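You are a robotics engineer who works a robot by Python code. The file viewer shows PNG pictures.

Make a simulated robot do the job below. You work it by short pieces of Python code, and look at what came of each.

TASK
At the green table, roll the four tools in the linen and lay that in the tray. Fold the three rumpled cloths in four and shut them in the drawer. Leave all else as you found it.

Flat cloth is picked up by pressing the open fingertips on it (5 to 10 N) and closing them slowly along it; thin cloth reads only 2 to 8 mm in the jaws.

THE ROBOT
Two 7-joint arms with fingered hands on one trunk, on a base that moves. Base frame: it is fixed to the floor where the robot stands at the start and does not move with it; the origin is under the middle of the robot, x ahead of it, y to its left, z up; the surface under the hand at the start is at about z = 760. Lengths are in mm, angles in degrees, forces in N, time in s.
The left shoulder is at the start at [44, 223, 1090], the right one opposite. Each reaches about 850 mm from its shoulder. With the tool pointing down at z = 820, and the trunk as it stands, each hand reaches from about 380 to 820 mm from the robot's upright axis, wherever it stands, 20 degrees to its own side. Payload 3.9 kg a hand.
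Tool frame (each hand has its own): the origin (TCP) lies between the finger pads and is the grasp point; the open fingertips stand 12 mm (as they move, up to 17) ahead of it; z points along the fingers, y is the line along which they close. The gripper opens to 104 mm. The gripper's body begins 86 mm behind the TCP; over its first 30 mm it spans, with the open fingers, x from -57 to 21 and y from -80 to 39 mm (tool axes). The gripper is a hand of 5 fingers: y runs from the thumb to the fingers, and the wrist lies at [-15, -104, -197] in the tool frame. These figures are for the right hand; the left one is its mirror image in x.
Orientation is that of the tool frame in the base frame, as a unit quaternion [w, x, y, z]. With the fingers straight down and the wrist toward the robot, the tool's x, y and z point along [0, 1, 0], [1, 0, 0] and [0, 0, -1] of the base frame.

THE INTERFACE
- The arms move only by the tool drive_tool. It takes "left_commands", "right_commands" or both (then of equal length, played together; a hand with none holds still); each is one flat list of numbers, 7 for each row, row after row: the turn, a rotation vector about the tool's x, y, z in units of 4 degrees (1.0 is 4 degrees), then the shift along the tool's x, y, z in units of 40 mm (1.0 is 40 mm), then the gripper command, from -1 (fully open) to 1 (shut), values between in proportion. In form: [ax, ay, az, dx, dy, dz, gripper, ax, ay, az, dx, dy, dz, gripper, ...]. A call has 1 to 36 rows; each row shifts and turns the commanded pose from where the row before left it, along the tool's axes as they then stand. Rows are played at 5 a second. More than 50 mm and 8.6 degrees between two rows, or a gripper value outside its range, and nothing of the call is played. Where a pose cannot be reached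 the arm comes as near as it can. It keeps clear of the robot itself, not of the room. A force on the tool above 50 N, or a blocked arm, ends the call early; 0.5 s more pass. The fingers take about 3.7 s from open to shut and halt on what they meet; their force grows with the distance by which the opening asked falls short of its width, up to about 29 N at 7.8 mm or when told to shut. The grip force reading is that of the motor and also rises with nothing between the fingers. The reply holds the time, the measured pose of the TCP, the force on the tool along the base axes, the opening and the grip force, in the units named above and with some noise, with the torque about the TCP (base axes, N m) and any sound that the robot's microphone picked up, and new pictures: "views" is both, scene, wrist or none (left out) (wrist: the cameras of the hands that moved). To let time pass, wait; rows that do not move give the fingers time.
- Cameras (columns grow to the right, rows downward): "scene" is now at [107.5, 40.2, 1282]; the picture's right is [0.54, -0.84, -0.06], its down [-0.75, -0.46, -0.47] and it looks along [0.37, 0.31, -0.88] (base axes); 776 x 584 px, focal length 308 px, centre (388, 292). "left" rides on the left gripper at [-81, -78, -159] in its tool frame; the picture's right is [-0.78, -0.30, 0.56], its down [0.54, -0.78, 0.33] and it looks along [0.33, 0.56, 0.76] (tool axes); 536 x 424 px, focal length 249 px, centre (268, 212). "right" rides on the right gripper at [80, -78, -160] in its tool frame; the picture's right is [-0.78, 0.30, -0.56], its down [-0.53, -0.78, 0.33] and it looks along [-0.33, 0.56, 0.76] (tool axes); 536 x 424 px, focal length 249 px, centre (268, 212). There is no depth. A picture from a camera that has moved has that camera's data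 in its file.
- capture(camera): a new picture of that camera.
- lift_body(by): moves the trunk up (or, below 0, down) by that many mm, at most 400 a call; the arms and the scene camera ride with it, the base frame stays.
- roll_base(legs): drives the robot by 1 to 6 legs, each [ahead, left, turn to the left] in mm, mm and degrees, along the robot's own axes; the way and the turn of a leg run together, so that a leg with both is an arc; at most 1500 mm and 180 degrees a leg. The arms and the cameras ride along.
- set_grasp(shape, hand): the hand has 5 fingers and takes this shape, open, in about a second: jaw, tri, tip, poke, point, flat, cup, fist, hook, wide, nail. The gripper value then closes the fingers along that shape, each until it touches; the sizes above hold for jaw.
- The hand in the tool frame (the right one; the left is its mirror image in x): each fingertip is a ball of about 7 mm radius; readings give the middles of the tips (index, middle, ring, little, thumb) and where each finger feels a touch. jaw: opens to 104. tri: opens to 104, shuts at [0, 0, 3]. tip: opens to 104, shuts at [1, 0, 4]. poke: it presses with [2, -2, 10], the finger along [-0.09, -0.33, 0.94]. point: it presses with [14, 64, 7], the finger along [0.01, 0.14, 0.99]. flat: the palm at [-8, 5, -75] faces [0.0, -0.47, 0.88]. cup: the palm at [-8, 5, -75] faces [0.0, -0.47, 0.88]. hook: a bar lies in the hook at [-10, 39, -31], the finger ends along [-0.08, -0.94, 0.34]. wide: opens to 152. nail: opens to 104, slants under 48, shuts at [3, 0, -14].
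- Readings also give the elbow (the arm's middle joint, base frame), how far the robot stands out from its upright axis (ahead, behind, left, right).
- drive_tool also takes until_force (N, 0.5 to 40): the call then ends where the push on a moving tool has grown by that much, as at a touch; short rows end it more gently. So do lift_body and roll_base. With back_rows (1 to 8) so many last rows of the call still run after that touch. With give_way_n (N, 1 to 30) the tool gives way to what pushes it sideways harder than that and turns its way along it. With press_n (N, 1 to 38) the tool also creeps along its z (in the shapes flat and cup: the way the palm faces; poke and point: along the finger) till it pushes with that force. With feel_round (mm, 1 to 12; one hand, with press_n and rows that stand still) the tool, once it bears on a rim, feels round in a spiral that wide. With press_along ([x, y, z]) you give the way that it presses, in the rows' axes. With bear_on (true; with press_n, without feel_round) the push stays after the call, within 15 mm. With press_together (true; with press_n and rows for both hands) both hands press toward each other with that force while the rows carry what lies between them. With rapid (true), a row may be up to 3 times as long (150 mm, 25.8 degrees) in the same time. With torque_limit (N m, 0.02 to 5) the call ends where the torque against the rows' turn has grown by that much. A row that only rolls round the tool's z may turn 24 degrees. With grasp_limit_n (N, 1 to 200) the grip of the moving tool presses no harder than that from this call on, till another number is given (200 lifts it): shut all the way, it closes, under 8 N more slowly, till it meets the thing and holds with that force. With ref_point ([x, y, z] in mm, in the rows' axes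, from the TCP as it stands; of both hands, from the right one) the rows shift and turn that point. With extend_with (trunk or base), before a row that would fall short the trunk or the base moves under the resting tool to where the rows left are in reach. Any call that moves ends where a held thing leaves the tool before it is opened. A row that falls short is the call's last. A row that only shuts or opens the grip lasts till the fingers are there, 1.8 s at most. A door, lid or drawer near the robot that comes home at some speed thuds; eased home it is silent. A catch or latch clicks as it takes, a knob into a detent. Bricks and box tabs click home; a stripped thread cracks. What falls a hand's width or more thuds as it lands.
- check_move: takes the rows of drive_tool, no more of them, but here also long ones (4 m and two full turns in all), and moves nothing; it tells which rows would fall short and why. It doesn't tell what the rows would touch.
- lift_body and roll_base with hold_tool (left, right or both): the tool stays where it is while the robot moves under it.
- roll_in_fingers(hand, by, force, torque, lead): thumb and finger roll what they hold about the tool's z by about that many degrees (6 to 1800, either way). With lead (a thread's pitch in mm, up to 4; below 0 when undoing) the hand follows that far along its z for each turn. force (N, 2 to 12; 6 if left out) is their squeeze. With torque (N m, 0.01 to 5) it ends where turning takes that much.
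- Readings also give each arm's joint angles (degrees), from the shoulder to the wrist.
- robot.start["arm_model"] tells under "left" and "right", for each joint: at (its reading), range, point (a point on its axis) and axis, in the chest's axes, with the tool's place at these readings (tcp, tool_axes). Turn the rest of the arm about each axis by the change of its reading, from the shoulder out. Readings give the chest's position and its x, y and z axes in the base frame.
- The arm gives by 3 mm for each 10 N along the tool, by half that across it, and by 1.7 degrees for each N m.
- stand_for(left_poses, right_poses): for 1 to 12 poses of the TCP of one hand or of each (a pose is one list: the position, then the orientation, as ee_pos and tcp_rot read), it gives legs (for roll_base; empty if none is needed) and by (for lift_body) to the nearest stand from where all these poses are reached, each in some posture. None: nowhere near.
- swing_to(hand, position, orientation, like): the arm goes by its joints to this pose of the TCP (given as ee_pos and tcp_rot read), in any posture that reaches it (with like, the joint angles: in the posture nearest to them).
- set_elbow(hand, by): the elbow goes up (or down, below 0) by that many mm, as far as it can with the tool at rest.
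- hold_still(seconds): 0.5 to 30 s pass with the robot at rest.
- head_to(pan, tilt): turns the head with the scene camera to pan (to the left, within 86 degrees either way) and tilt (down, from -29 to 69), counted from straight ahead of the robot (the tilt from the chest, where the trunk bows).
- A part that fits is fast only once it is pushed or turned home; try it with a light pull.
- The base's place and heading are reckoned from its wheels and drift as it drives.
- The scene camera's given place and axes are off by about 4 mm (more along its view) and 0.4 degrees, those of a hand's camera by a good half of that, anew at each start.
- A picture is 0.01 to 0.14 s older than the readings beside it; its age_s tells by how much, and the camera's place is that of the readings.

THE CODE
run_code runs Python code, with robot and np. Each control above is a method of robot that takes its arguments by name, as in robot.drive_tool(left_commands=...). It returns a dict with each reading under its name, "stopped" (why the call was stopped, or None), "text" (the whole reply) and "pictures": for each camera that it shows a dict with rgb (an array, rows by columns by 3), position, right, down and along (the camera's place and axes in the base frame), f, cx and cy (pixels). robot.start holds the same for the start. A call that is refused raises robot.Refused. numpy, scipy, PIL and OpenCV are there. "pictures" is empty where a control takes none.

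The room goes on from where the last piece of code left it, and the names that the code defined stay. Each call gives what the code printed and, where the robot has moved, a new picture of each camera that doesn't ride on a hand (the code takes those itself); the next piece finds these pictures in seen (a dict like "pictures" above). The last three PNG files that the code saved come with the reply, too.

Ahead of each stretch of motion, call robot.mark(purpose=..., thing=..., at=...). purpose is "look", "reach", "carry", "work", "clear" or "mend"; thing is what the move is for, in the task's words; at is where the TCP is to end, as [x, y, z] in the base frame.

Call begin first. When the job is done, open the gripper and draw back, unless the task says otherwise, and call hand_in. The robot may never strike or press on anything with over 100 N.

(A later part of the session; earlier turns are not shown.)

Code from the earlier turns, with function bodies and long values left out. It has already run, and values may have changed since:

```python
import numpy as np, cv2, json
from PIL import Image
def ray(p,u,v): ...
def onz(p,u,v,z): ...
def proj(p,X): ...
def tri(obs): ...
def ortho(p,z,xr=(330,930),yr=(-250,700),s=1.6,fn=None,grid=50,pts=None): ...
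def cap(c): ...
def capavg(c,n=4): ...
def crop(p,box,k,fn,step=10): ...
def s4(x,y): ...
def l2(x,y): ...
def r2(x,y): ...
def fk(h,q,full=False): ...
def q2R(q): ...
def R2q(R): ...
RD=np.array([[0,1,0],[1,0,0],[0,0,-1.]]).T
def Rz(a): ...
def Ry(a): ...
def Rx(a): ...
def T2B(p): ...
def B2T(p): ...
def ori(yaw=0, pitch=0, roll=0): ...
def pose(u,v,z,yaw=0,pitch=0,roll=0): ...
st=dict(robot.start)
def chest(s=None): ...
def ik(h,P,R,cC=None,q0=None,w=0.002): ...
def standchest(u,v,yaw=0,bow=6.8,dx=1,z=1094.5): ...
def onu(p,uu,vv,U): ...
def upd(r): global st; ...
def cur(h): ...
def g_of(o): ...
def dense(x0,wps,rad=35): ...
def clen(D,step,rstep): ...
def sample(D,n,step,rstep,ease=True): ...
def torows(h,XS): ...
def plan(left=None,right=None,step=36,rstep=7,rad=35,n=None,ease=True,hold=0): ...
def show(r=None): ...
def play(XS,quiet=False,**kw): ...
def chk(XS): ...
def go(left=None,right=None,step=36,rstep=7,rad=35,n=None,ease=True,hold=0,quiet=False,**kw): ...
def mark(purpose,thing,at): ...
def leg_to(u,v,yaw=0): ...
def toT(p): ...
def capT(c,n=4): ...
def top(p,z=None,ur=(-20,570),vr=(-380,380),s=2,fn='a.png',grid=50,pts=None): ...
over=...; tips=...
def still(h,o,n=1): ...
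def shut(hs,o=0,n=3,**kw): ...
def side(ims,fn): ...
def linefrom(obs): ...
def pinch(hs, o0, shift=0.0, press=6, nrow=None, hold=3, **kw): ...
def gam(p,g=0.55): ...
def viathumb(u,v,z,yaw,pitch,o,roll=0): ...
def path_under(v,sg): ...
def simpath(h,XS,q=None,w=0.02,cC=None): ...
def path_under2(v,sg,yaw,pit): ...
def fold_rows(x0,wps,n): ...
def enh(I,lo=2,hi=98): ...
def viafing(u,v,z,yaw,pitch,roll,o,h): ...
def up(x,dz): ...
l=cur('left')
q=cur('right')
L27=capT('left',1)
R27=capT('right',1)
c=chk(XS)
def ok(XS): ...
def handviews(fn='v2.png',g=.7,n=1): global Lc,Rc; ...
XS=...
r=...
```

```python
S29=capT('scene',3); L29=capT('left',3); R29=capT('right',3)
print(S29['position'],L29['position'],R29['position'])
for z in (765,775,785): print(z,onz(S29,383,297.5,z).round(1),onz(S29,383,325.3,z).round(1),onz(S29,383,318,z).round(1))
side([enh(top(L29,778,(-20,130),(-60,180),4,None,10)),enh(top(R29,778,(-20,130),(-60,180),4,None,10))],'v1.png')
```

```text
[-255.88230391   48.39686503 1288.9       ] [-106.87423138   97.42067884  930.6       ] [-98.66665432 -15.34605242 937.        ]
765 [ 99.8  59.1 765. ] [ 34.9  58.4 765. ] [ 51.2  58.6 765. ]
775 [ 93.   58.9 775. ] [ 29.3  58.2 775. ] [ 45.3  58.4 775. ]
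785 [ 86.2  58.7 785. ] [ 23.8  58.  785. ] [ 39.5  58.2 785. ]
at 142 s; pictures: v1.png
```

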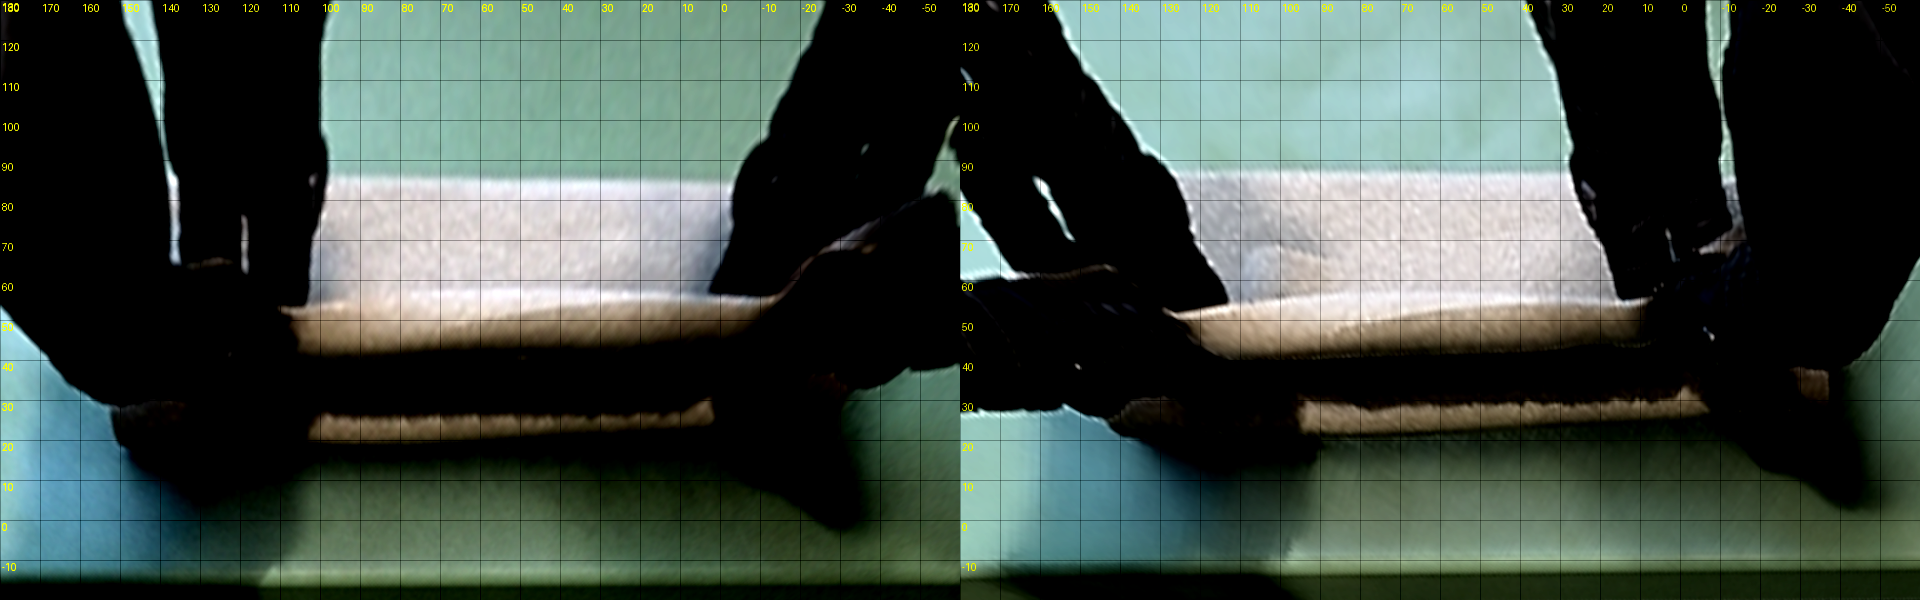

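```python
mark('work','linen (wrap the far flap over the bundle)',[21,-4,783])
XS=plan(left=[[24,120,792,-20,20,-4],[17,120,783,-20,22,-4]],right=[[28,-4.5,793,33,17,6],[21,-4.5,783,35,19,6]],n=4,ease=False,rad=5)
if ok(XS):
    r=play(XS)
    l=cur('left'); q=cur('right')
    def openfix(h,o,keep='fingers',dz=0):
        x=cur(h); R=Rz(x[3])@Ry(-x[4])@Rx(x[5])@RD; s=-1 if keep=='fingers' else 1
        y=R[:,1].copy(); d=s*y*(o-max(st[h+'_grip_width'],0))/2
        return [x[0]+d[0],x[1]+d[1],x[2]+d[2]+dz,x[3],x[4],x[5],o]
    XS=plan(left=[openfix('left',28,dz=9)],right=[openfix('right',28,dz=9)],n=5,ease=False,hold=1)
    if ok(XS):
        r=play(XS)
        handviews(); crop(capT('scene',2),(290,230,490,390),6,'v1.png')
```

```text
L [ 17.2 120.3 783.4 -19.9  21.9  -3.9] w 5.1 gf 4.4 F [-0.2, -0.4, -0.1] q [ 37  46 -66 136  -3 -66  64]
R [ 22.4  -4.4 782.9  34.9  18.9   5.7] w 8.4 gf 9.8 F [0.0, 0.2, -0.5] q [  32   44  -52  131 -158   54 -142]
t 143.5 stopped: None
  | left joints allow a turn about the tool's z of: [70.0, -80.0] | right joints allow a turn about the tool's z of: [10.0, -30.0]
L [  6.8 123.8 788.  -19.9  21.9  -3.9] w 29.4 gf 0.1 F [0.0, -0.1, 0.0] q [ 36  47 -66 139  -3 -68  64]
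R [ 14.   -9.4 788.6  34.9  18.9   5.7] w 27.3 gf 0.1 F [-0.2, -0.2, -0.4] q [  31   45  -52  133 -158   55 -142]
t 145.1 stopped: None
  | left joints allow a turn about the tool's z of: [70.0, -80.0] | right joints allow a turn about the tool's z of: [10.0, -30.0]
at 145 s; pictures: scene, v2.png, v1.png
```

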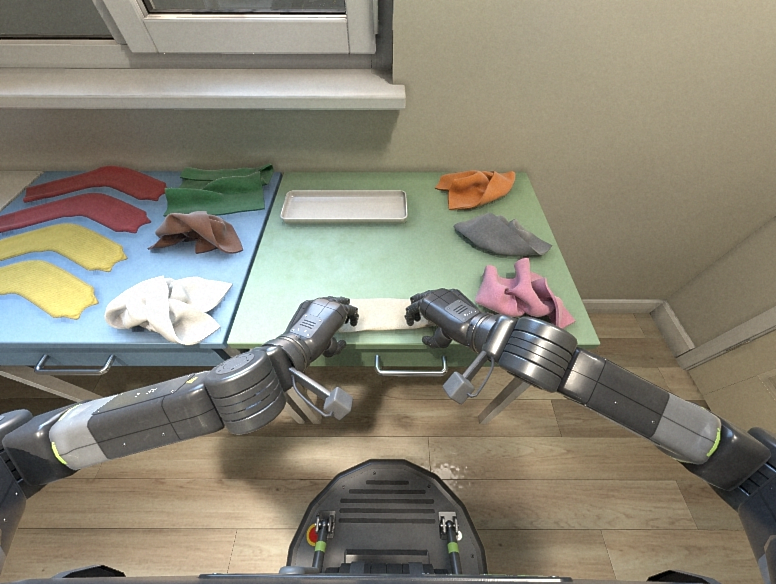

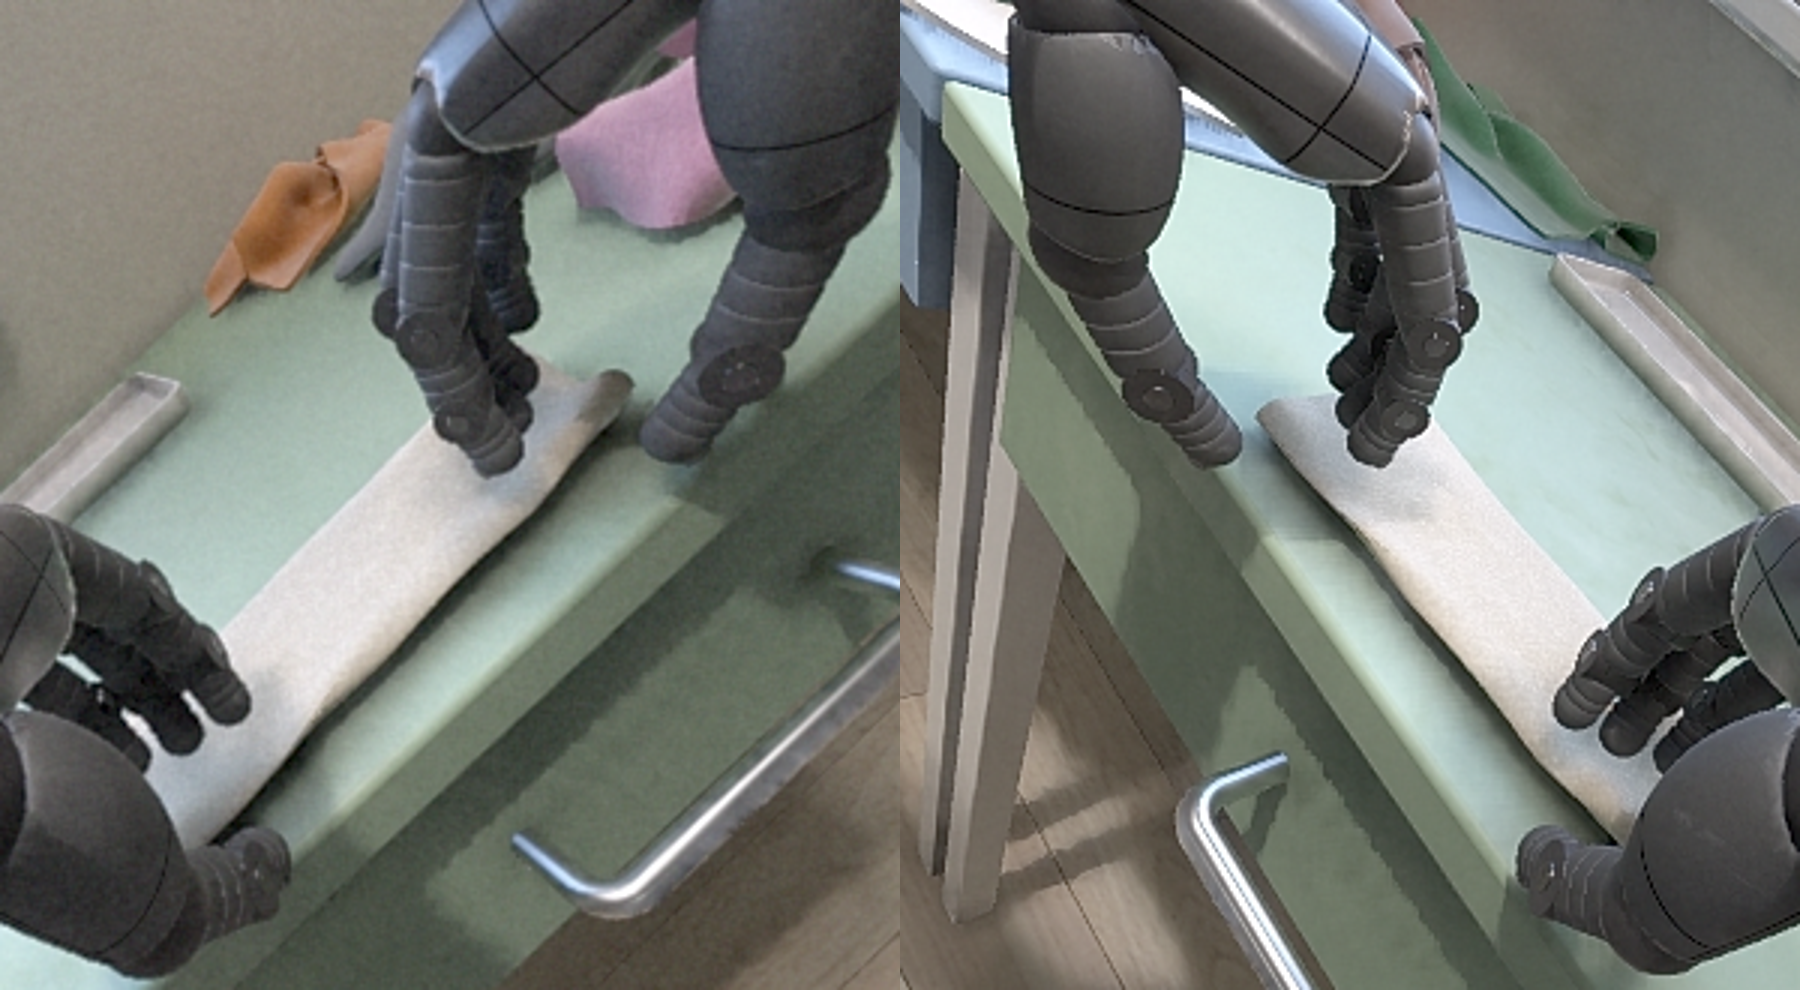

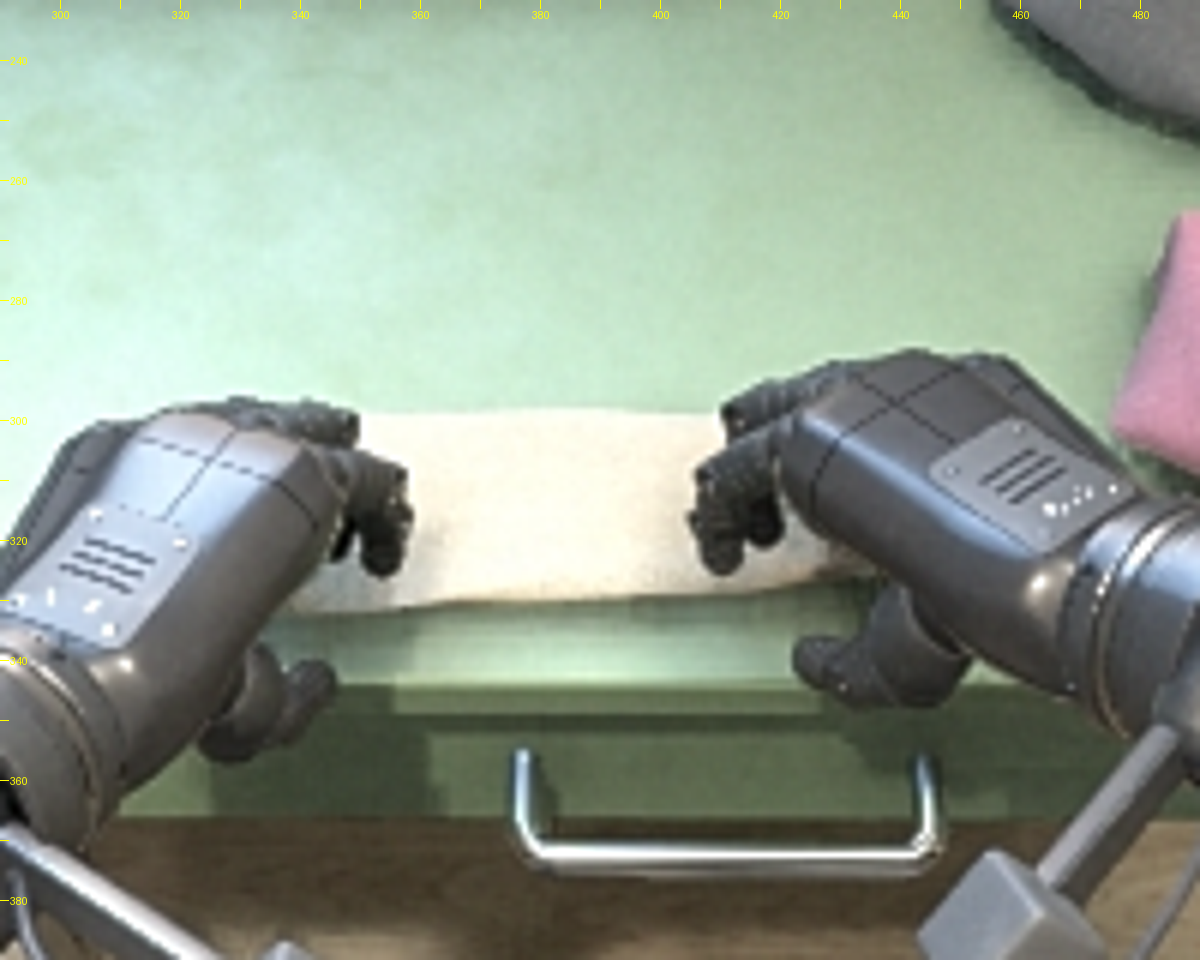

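```python
L30=capT('left',10); R30=capT('right',10); S30=capT('scene',10)
def enh2(I,lo,hi):
    a=np.asarray(I).astype(float); return Image.fromarray(np.clip((a-lo)/(hi-lo)*255,0,255).astype(np.uint8))
def stack(ims,fn):
    W=Image.new('RGB',(max(i.width for i in ims),sum(i.height for i in ims))); y=0
    for i in ims: W.paste(i,(0,y)); y+=i.height
    W.save(fn)
stack([enh2(top(L30,779,(0,110),(-60,180),5,None,0),120,235),enh2(top(R30,779,(0,110),(-60,180),5,None,0),120,245),enh2(top(S30,779,(0,110),(-60,180),5,None,0),190,255)],'v1.png')
```

```text
at 145 s; pictures: v1.png
```

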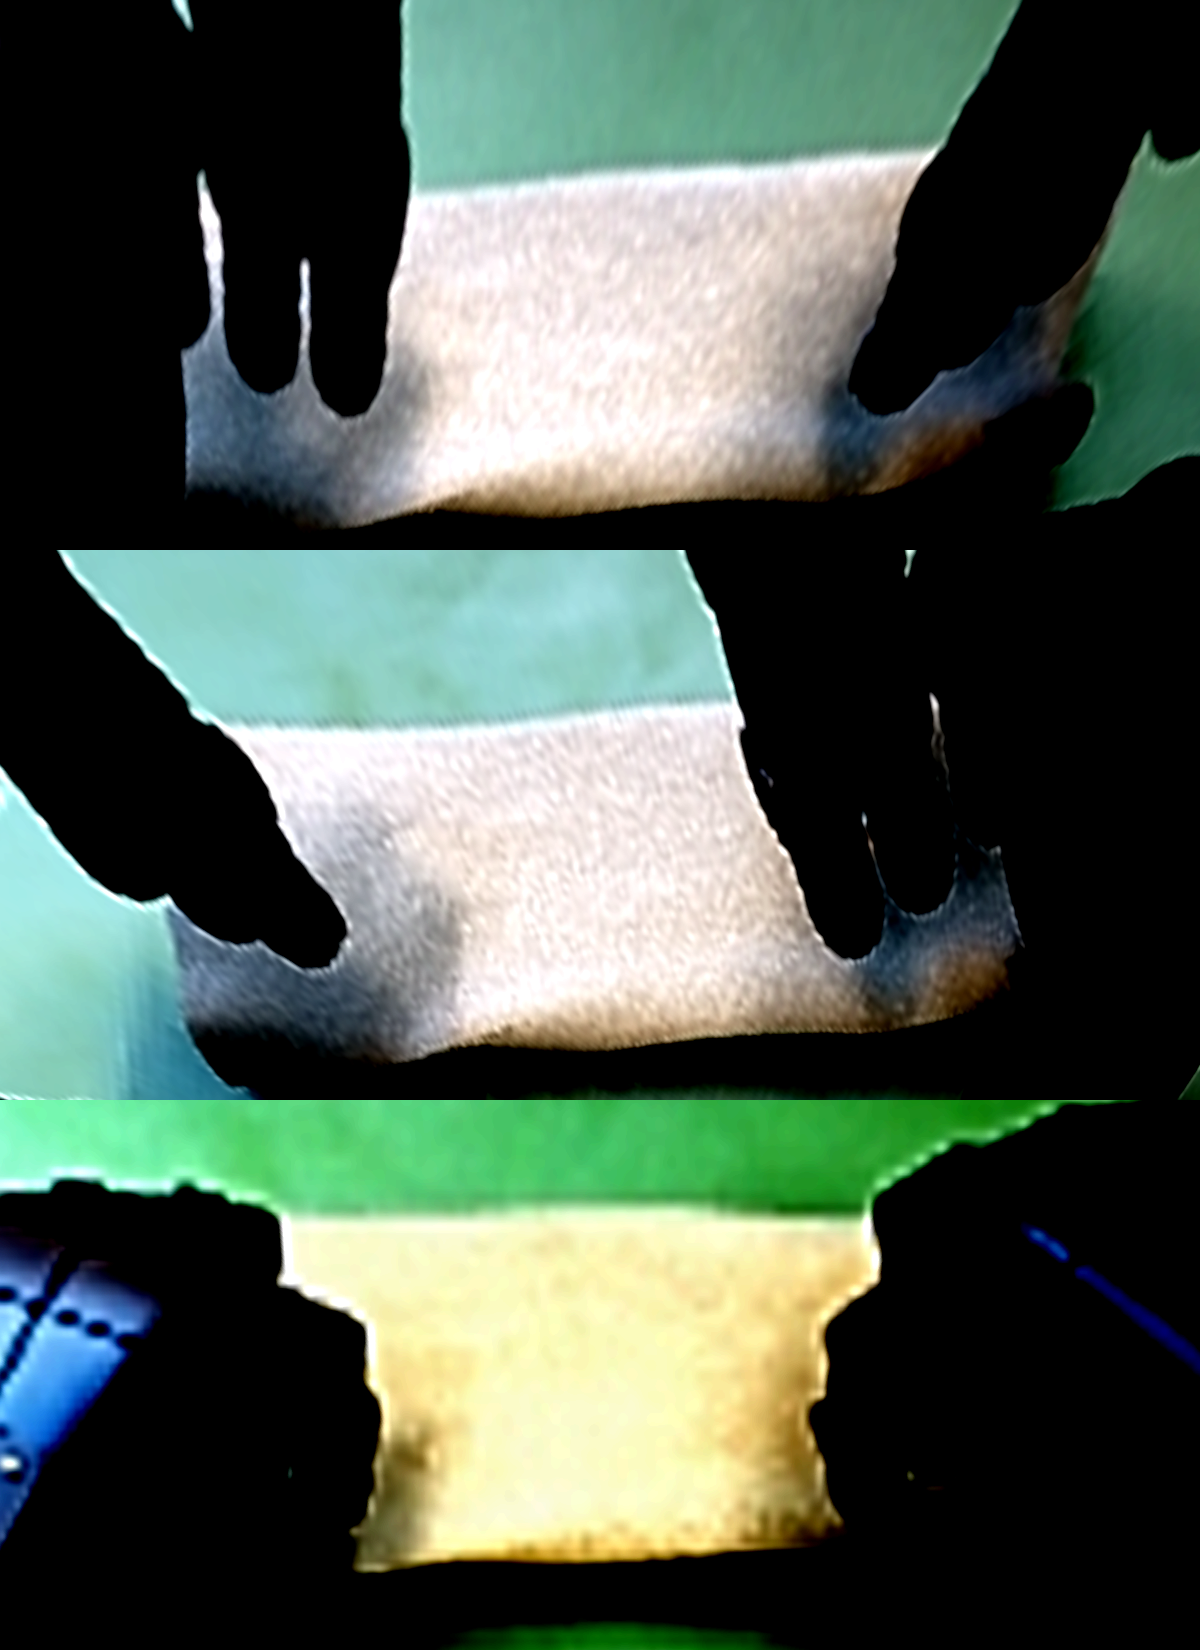

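```python
mark('mend','linen (unfold the doubled end)',viathumb(60,0,783,35,19,28,6))
XS=plan(left=[viathumb(5,124,795,-20,22,28,-4),viathumb(50,113,797,-22,20,24,-4),viathumb(55,112,786,-22,20,24,-4)],
        right=[viathumb(10,-12,795,35,19,28,6),viathumb(55,-1,797,35,18,24,6),viathumb(60,0,786,35,18,24,6)],step=16,rad=10)
if ok(XS):
    play(XS,quiet=True)
    r=shut(['left','right'],24,3,press_n=2,press_along=[0,-0.33,0.94]); print(r.get('left_touch'),r.get('right_touch'))
    print(tips('left')[4],tips('right')[4])
    S31=capT('scene',3)
    l=cur('left'); q=cur('right')
    r=go(left=[[l[0]-16]],right=[[q[0]-16]],n=4,ease=False,press_n=2,press_along=[0,-0.33,0.94])
    print(tips('left')[4],tips('right')[4])
    S32=capT('scene',3); handviews()
    side([crop(S31,(310,270,460,360),6,'t.png'),crop(S32,(310,270,460,360),6,'t.png')],'v1.png')
```

```text
L [ 71.5 105.5 793.6 -22.3  20.4  -3.7] w 23.5 gf 0.1 F [-0.4, 0.2, 0.2] q [ 46  42 -65 127   9 -63  59]
R [ 75.3   9.8 791.5  34.9  18.2   5.8] w 23.8 gf 0.1 F [0.0, 0.1, -0.5] q [  40   38  -52  122 -151   55 -147]
t 148.3 stopped: None
  | left joints allow a turn about the tool's z of: [60.0, -80.0] | right joints allow a turn about the tool's z of: [10.0, -20.0]
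None None
[ 55.42811126 113.00599839 783.6468628 ] [ 60.57179764  -0.67844734 782.15522226]
L [ 55.1 104.8 790.1 -22.3  20.4  -3.7] w 23.5 gf 0.0 F [-0.5, 0.0, 0.0] q [ 44  42 -65 130   6 -64  60]
R [ 58.4  10.1 787.5  34.8  18.2   5.9] w 23.8 gf 0.1 F [0.3, -0.1, 1.2] q [  38   39  -53  124 -154   56 -145]
t 149.7 stopped: None
  | left joints allow a turn about the tool's z of: [60.0, -80.0] | right joints allow a turn about the tool's z of: [10.0, -20.0]
[ 39.01186125 112.2270662  780.1468628 ] [ 44.49554704   0.35205597 778.71995129]
at 150 s; pictures: scene, v2.png, t.png, v1.png
```

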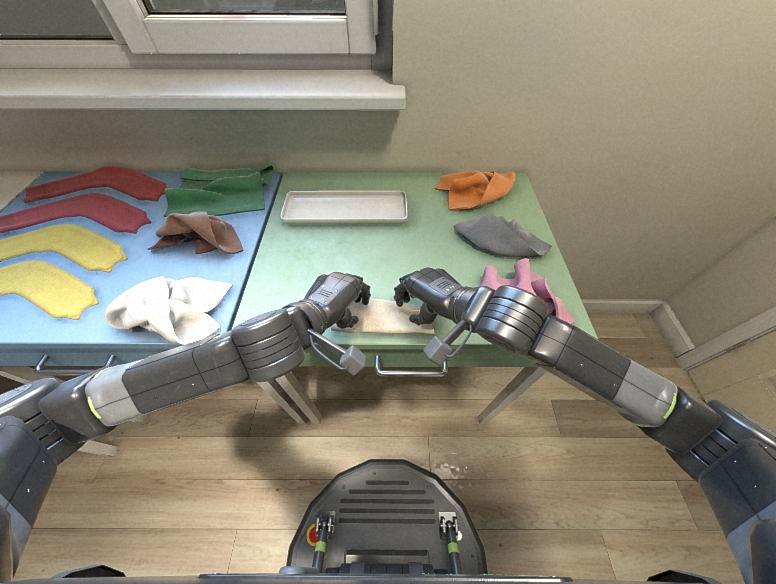

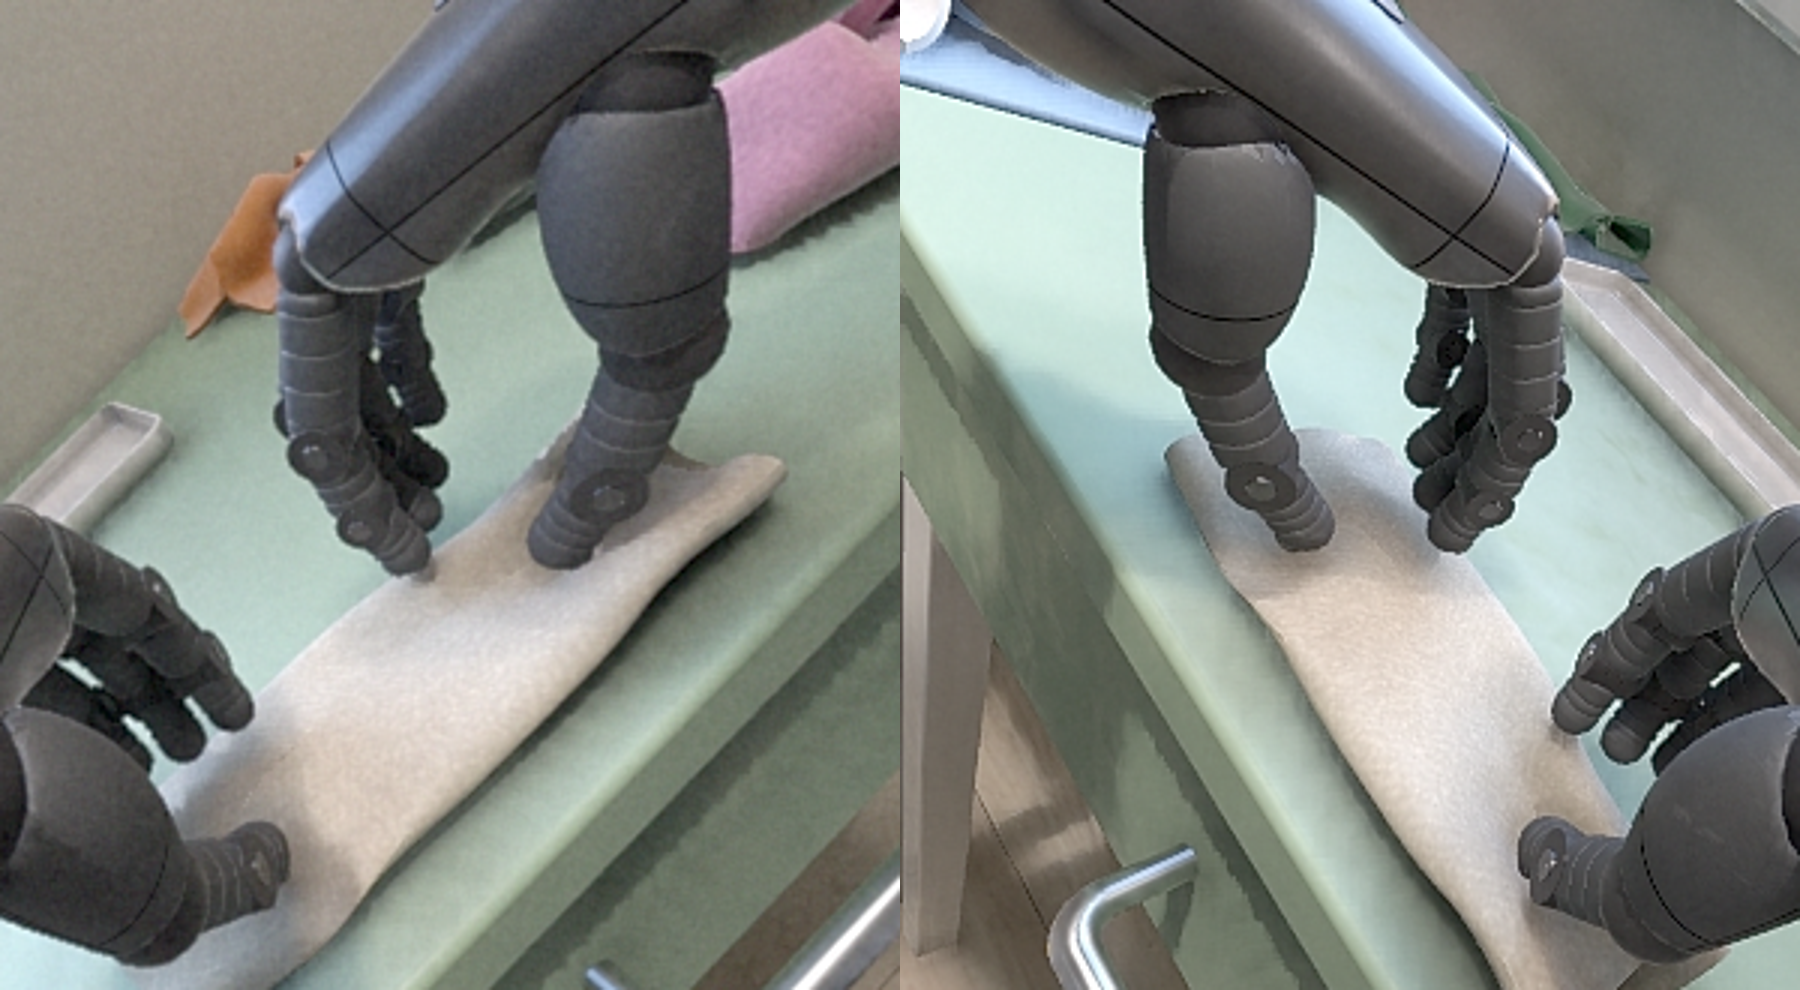

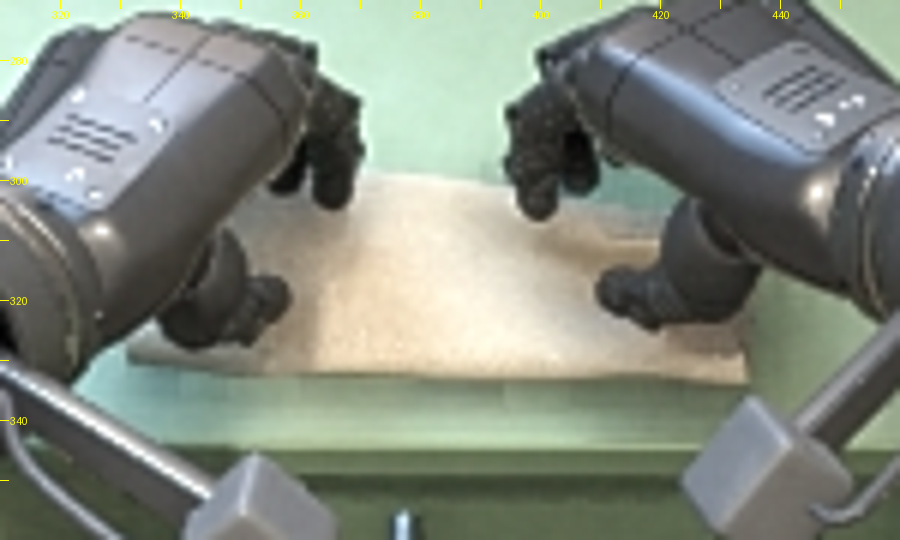

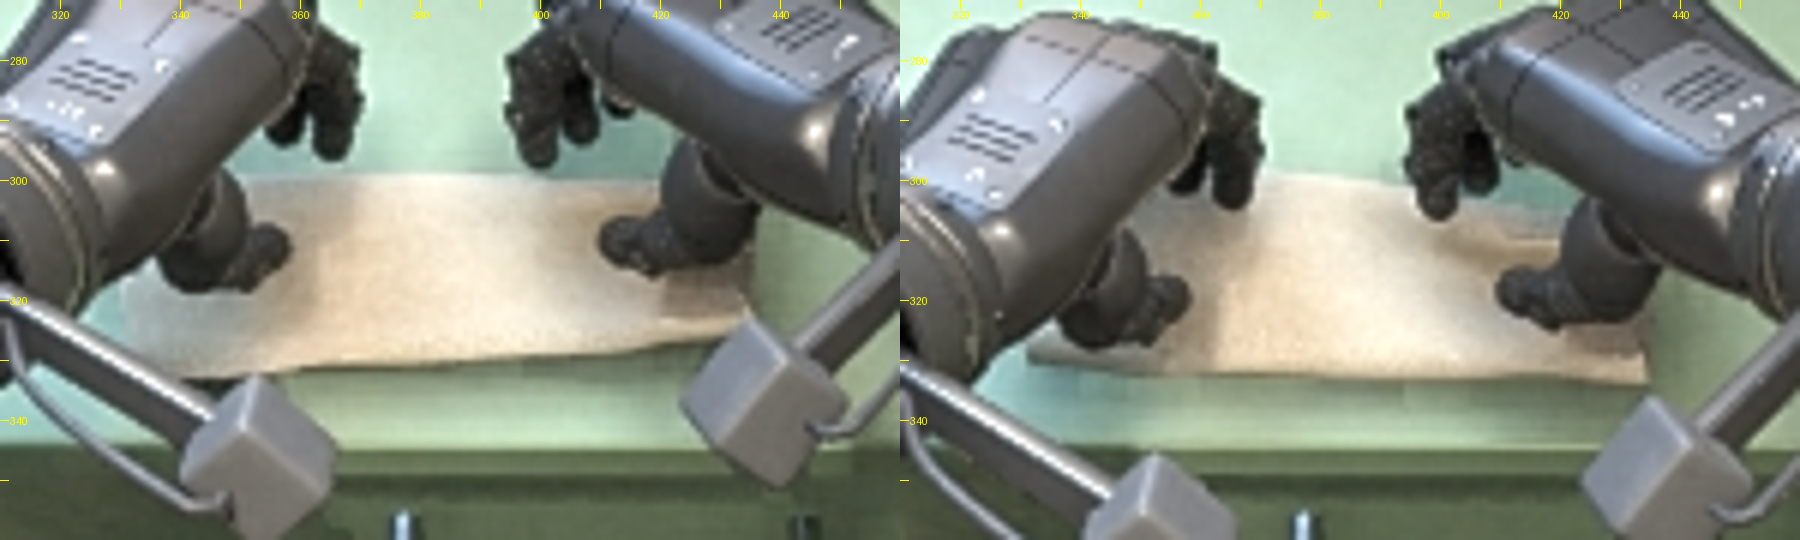

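```python
L33=capT('left',8); R33=capT('right',8); S33=capT('scene',8)
side([over(gam(L33,.75),[],None,6,(310,130,470,270)),over(gam(R33,.75),[],None,6,(90,130,250,270))],'v1.png')
stack([top(L33,777,(0,110),(-60,180),5,None,10),top(R33,777,(0,110),(-60,180),5,None,10),enh2(top(S33,777,(0,110),(-60,180),5,None,10),90,255)],'v2.png')
print(tips('left').round(1),tips('right').round(1))
```

```text
[[ 70.6  91.9 792.7]
 [ 77.5 107.2 792.9]
 [ 84.  123.8 796.1]
 [ 87.7 137.7 806. ]
 [ 39.  112.2 780.1]] [[ 70.6  25.5 790.2]
 [ 80.6  11.6 788.9]
 [ 90.3  -0.5 790.8]
 [ 98.9 -15.8 801.5]
 [ 44.5   0.4 778.7]]
at 150 s; pictures: v1.png, v2.png
```

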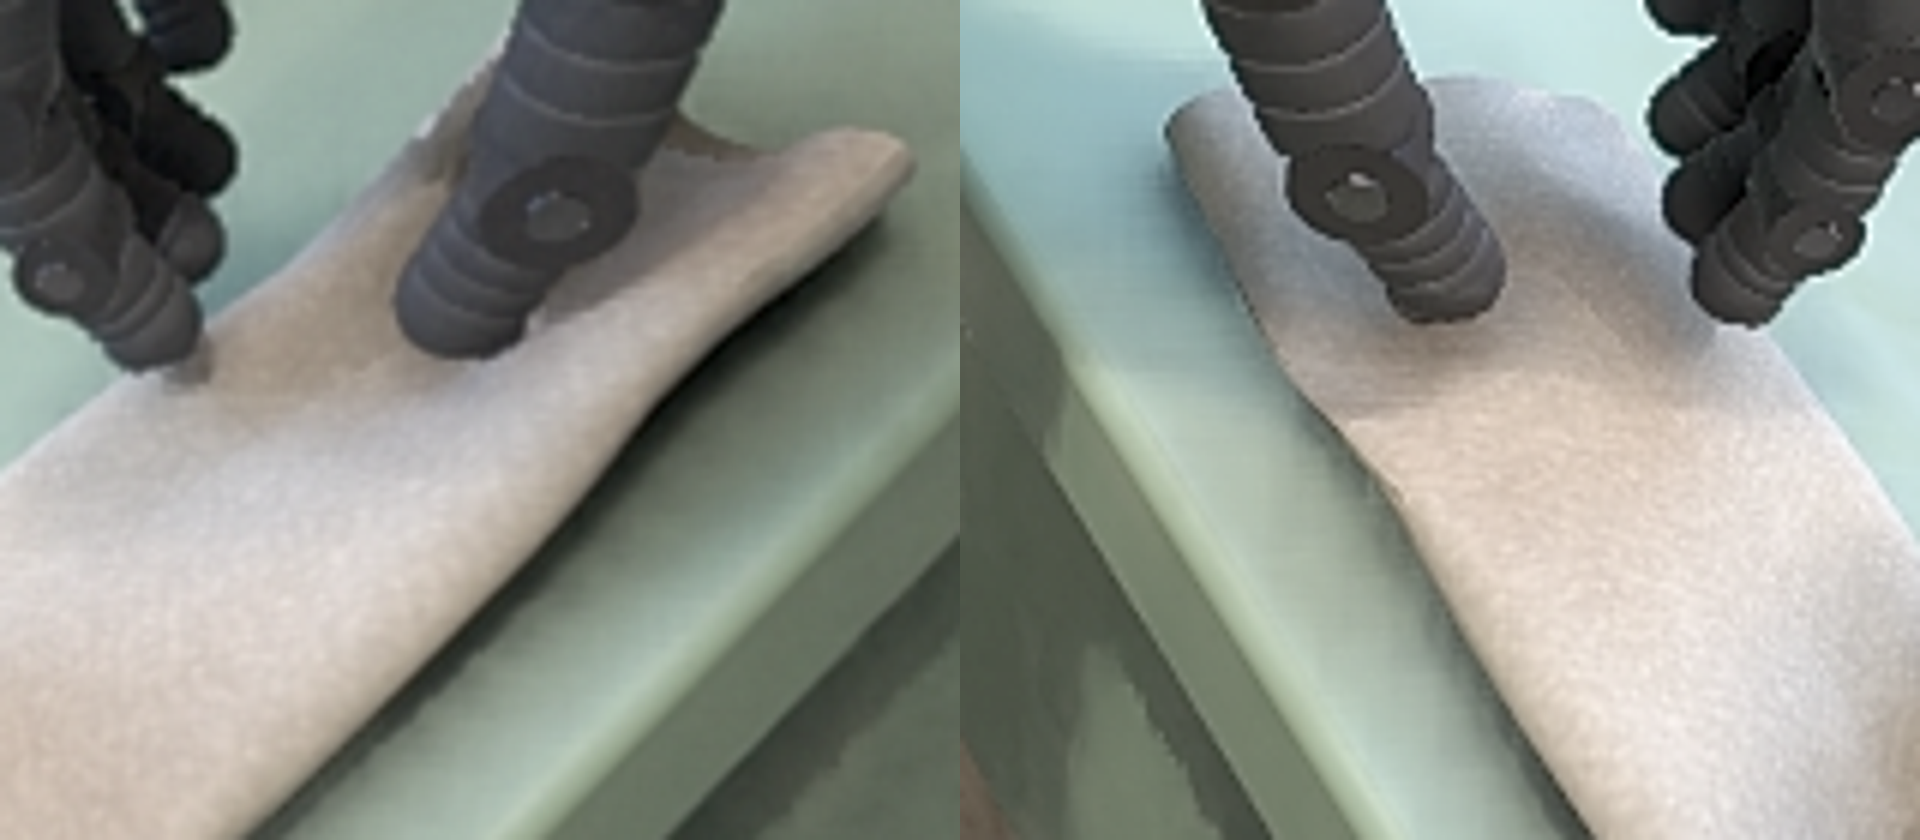

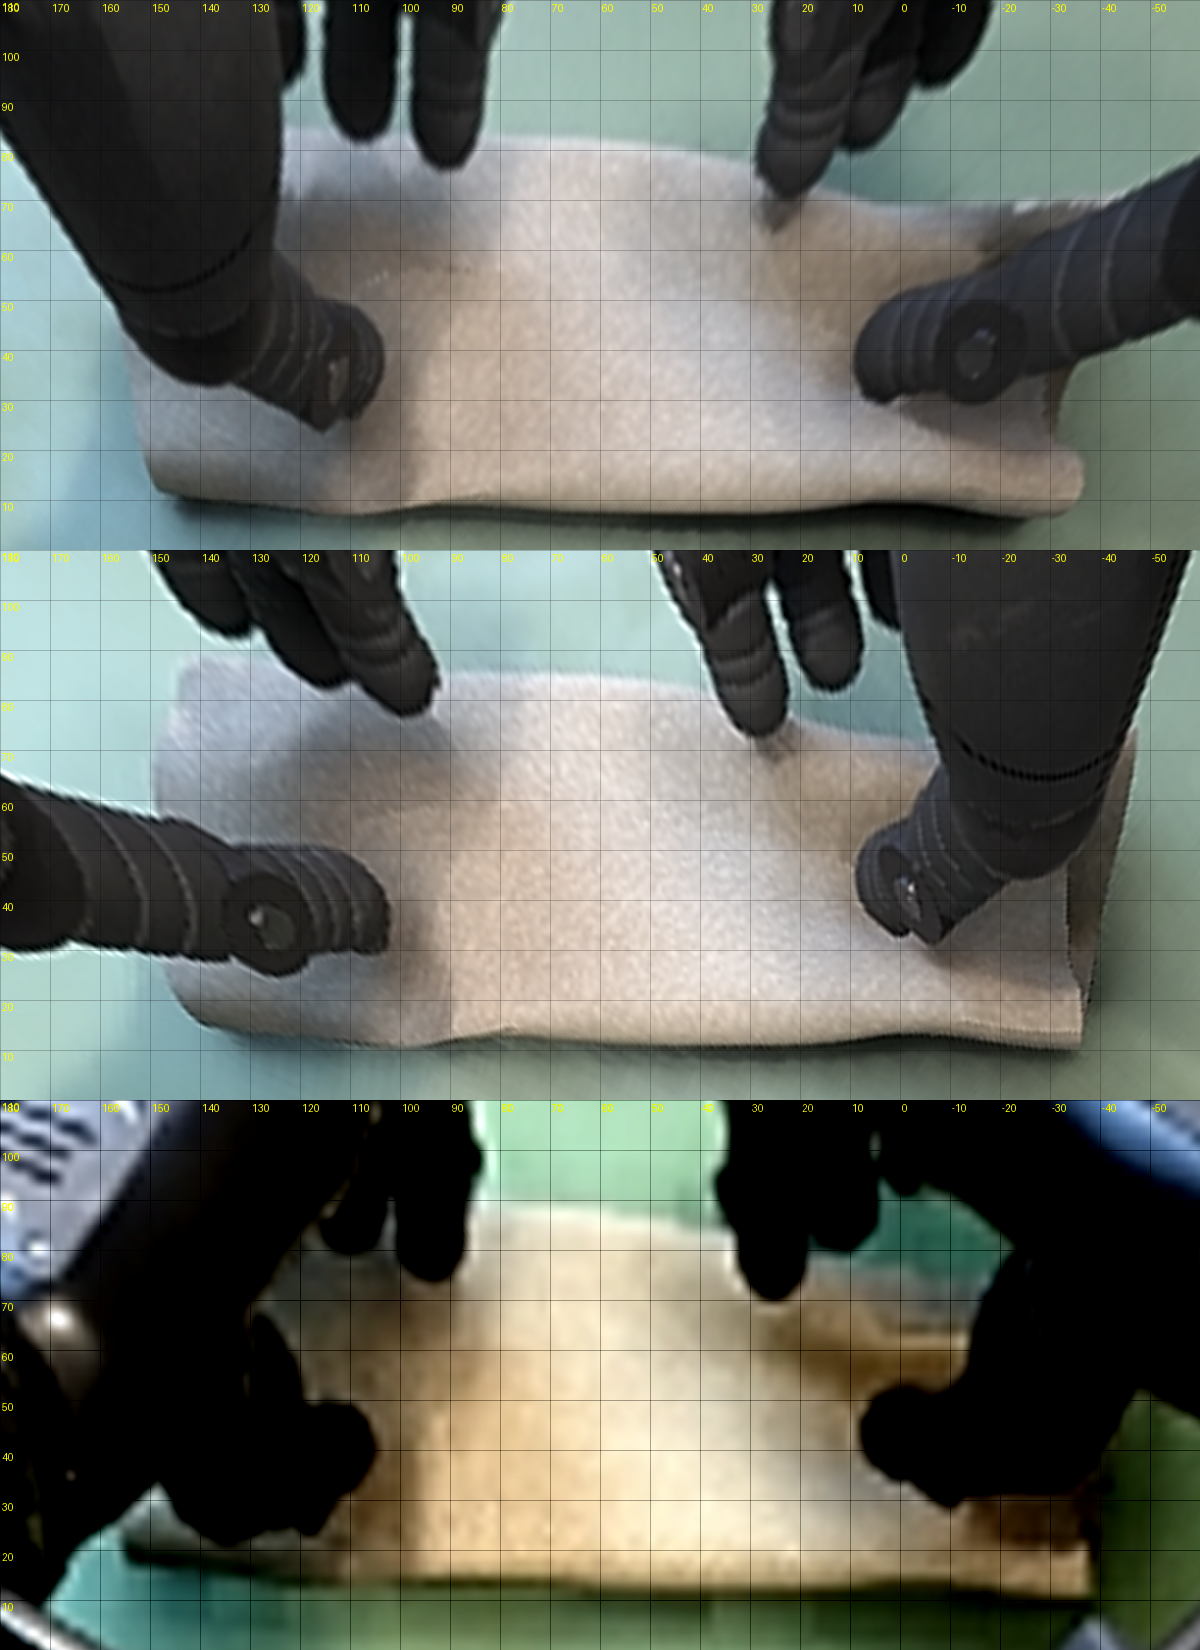

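```python
l=cur('left'); q=cur('right')
mark('work','linen (roll the bundle)',[q[0]+56,q[1],q[2]])
r=go(left=[[l[0],l[1],l[2]-2.2],[l[0]+50,l[1],l[2]-2.2]],right=[[q[0],q[1],q[2]-0.3],[q[0]+58,q[1],q[2]-0.3]],n=10,rad=1,ease=False,press_n=2,press_along=[0,-0.33,0.94])
print(tips('left')[4],tips('right')[4])
S34=capT('scene',3); handviews(n=2)
stack([top(Lc,775,(0,170),(-60,180),4,None,10),enh2(top(S34,775,(0,170),(-60,180),4,None,10),90,255)],'v1.png')
```

```text
L [105.2 105.4 781.7 -22.3  20.4  -3.7] w 26.5 gf 0.1 F [-0.8, -0.1, 1.0] q [ 47  40 -64 120  11 -58  56]
R [116.   10.4 783.9  34.9  18.    6. ] w 23.5 gf 0.1 F [-0.8, 0.6, 2.3] q [  44   36  -54  113 -147   51 -151]
t 152.3 stopped: None
  | left joints allow a turn about the tool's z of: [50.0, -90.0] | right joints allow a turn about the tool's z of: [20.0, -20.0]
[ 88.04959299 112.21538637 772.06643741] [102.0992626    0.56278156 775.18933235]
at 153 s; pictures: scene, v2.png, v1.png
```

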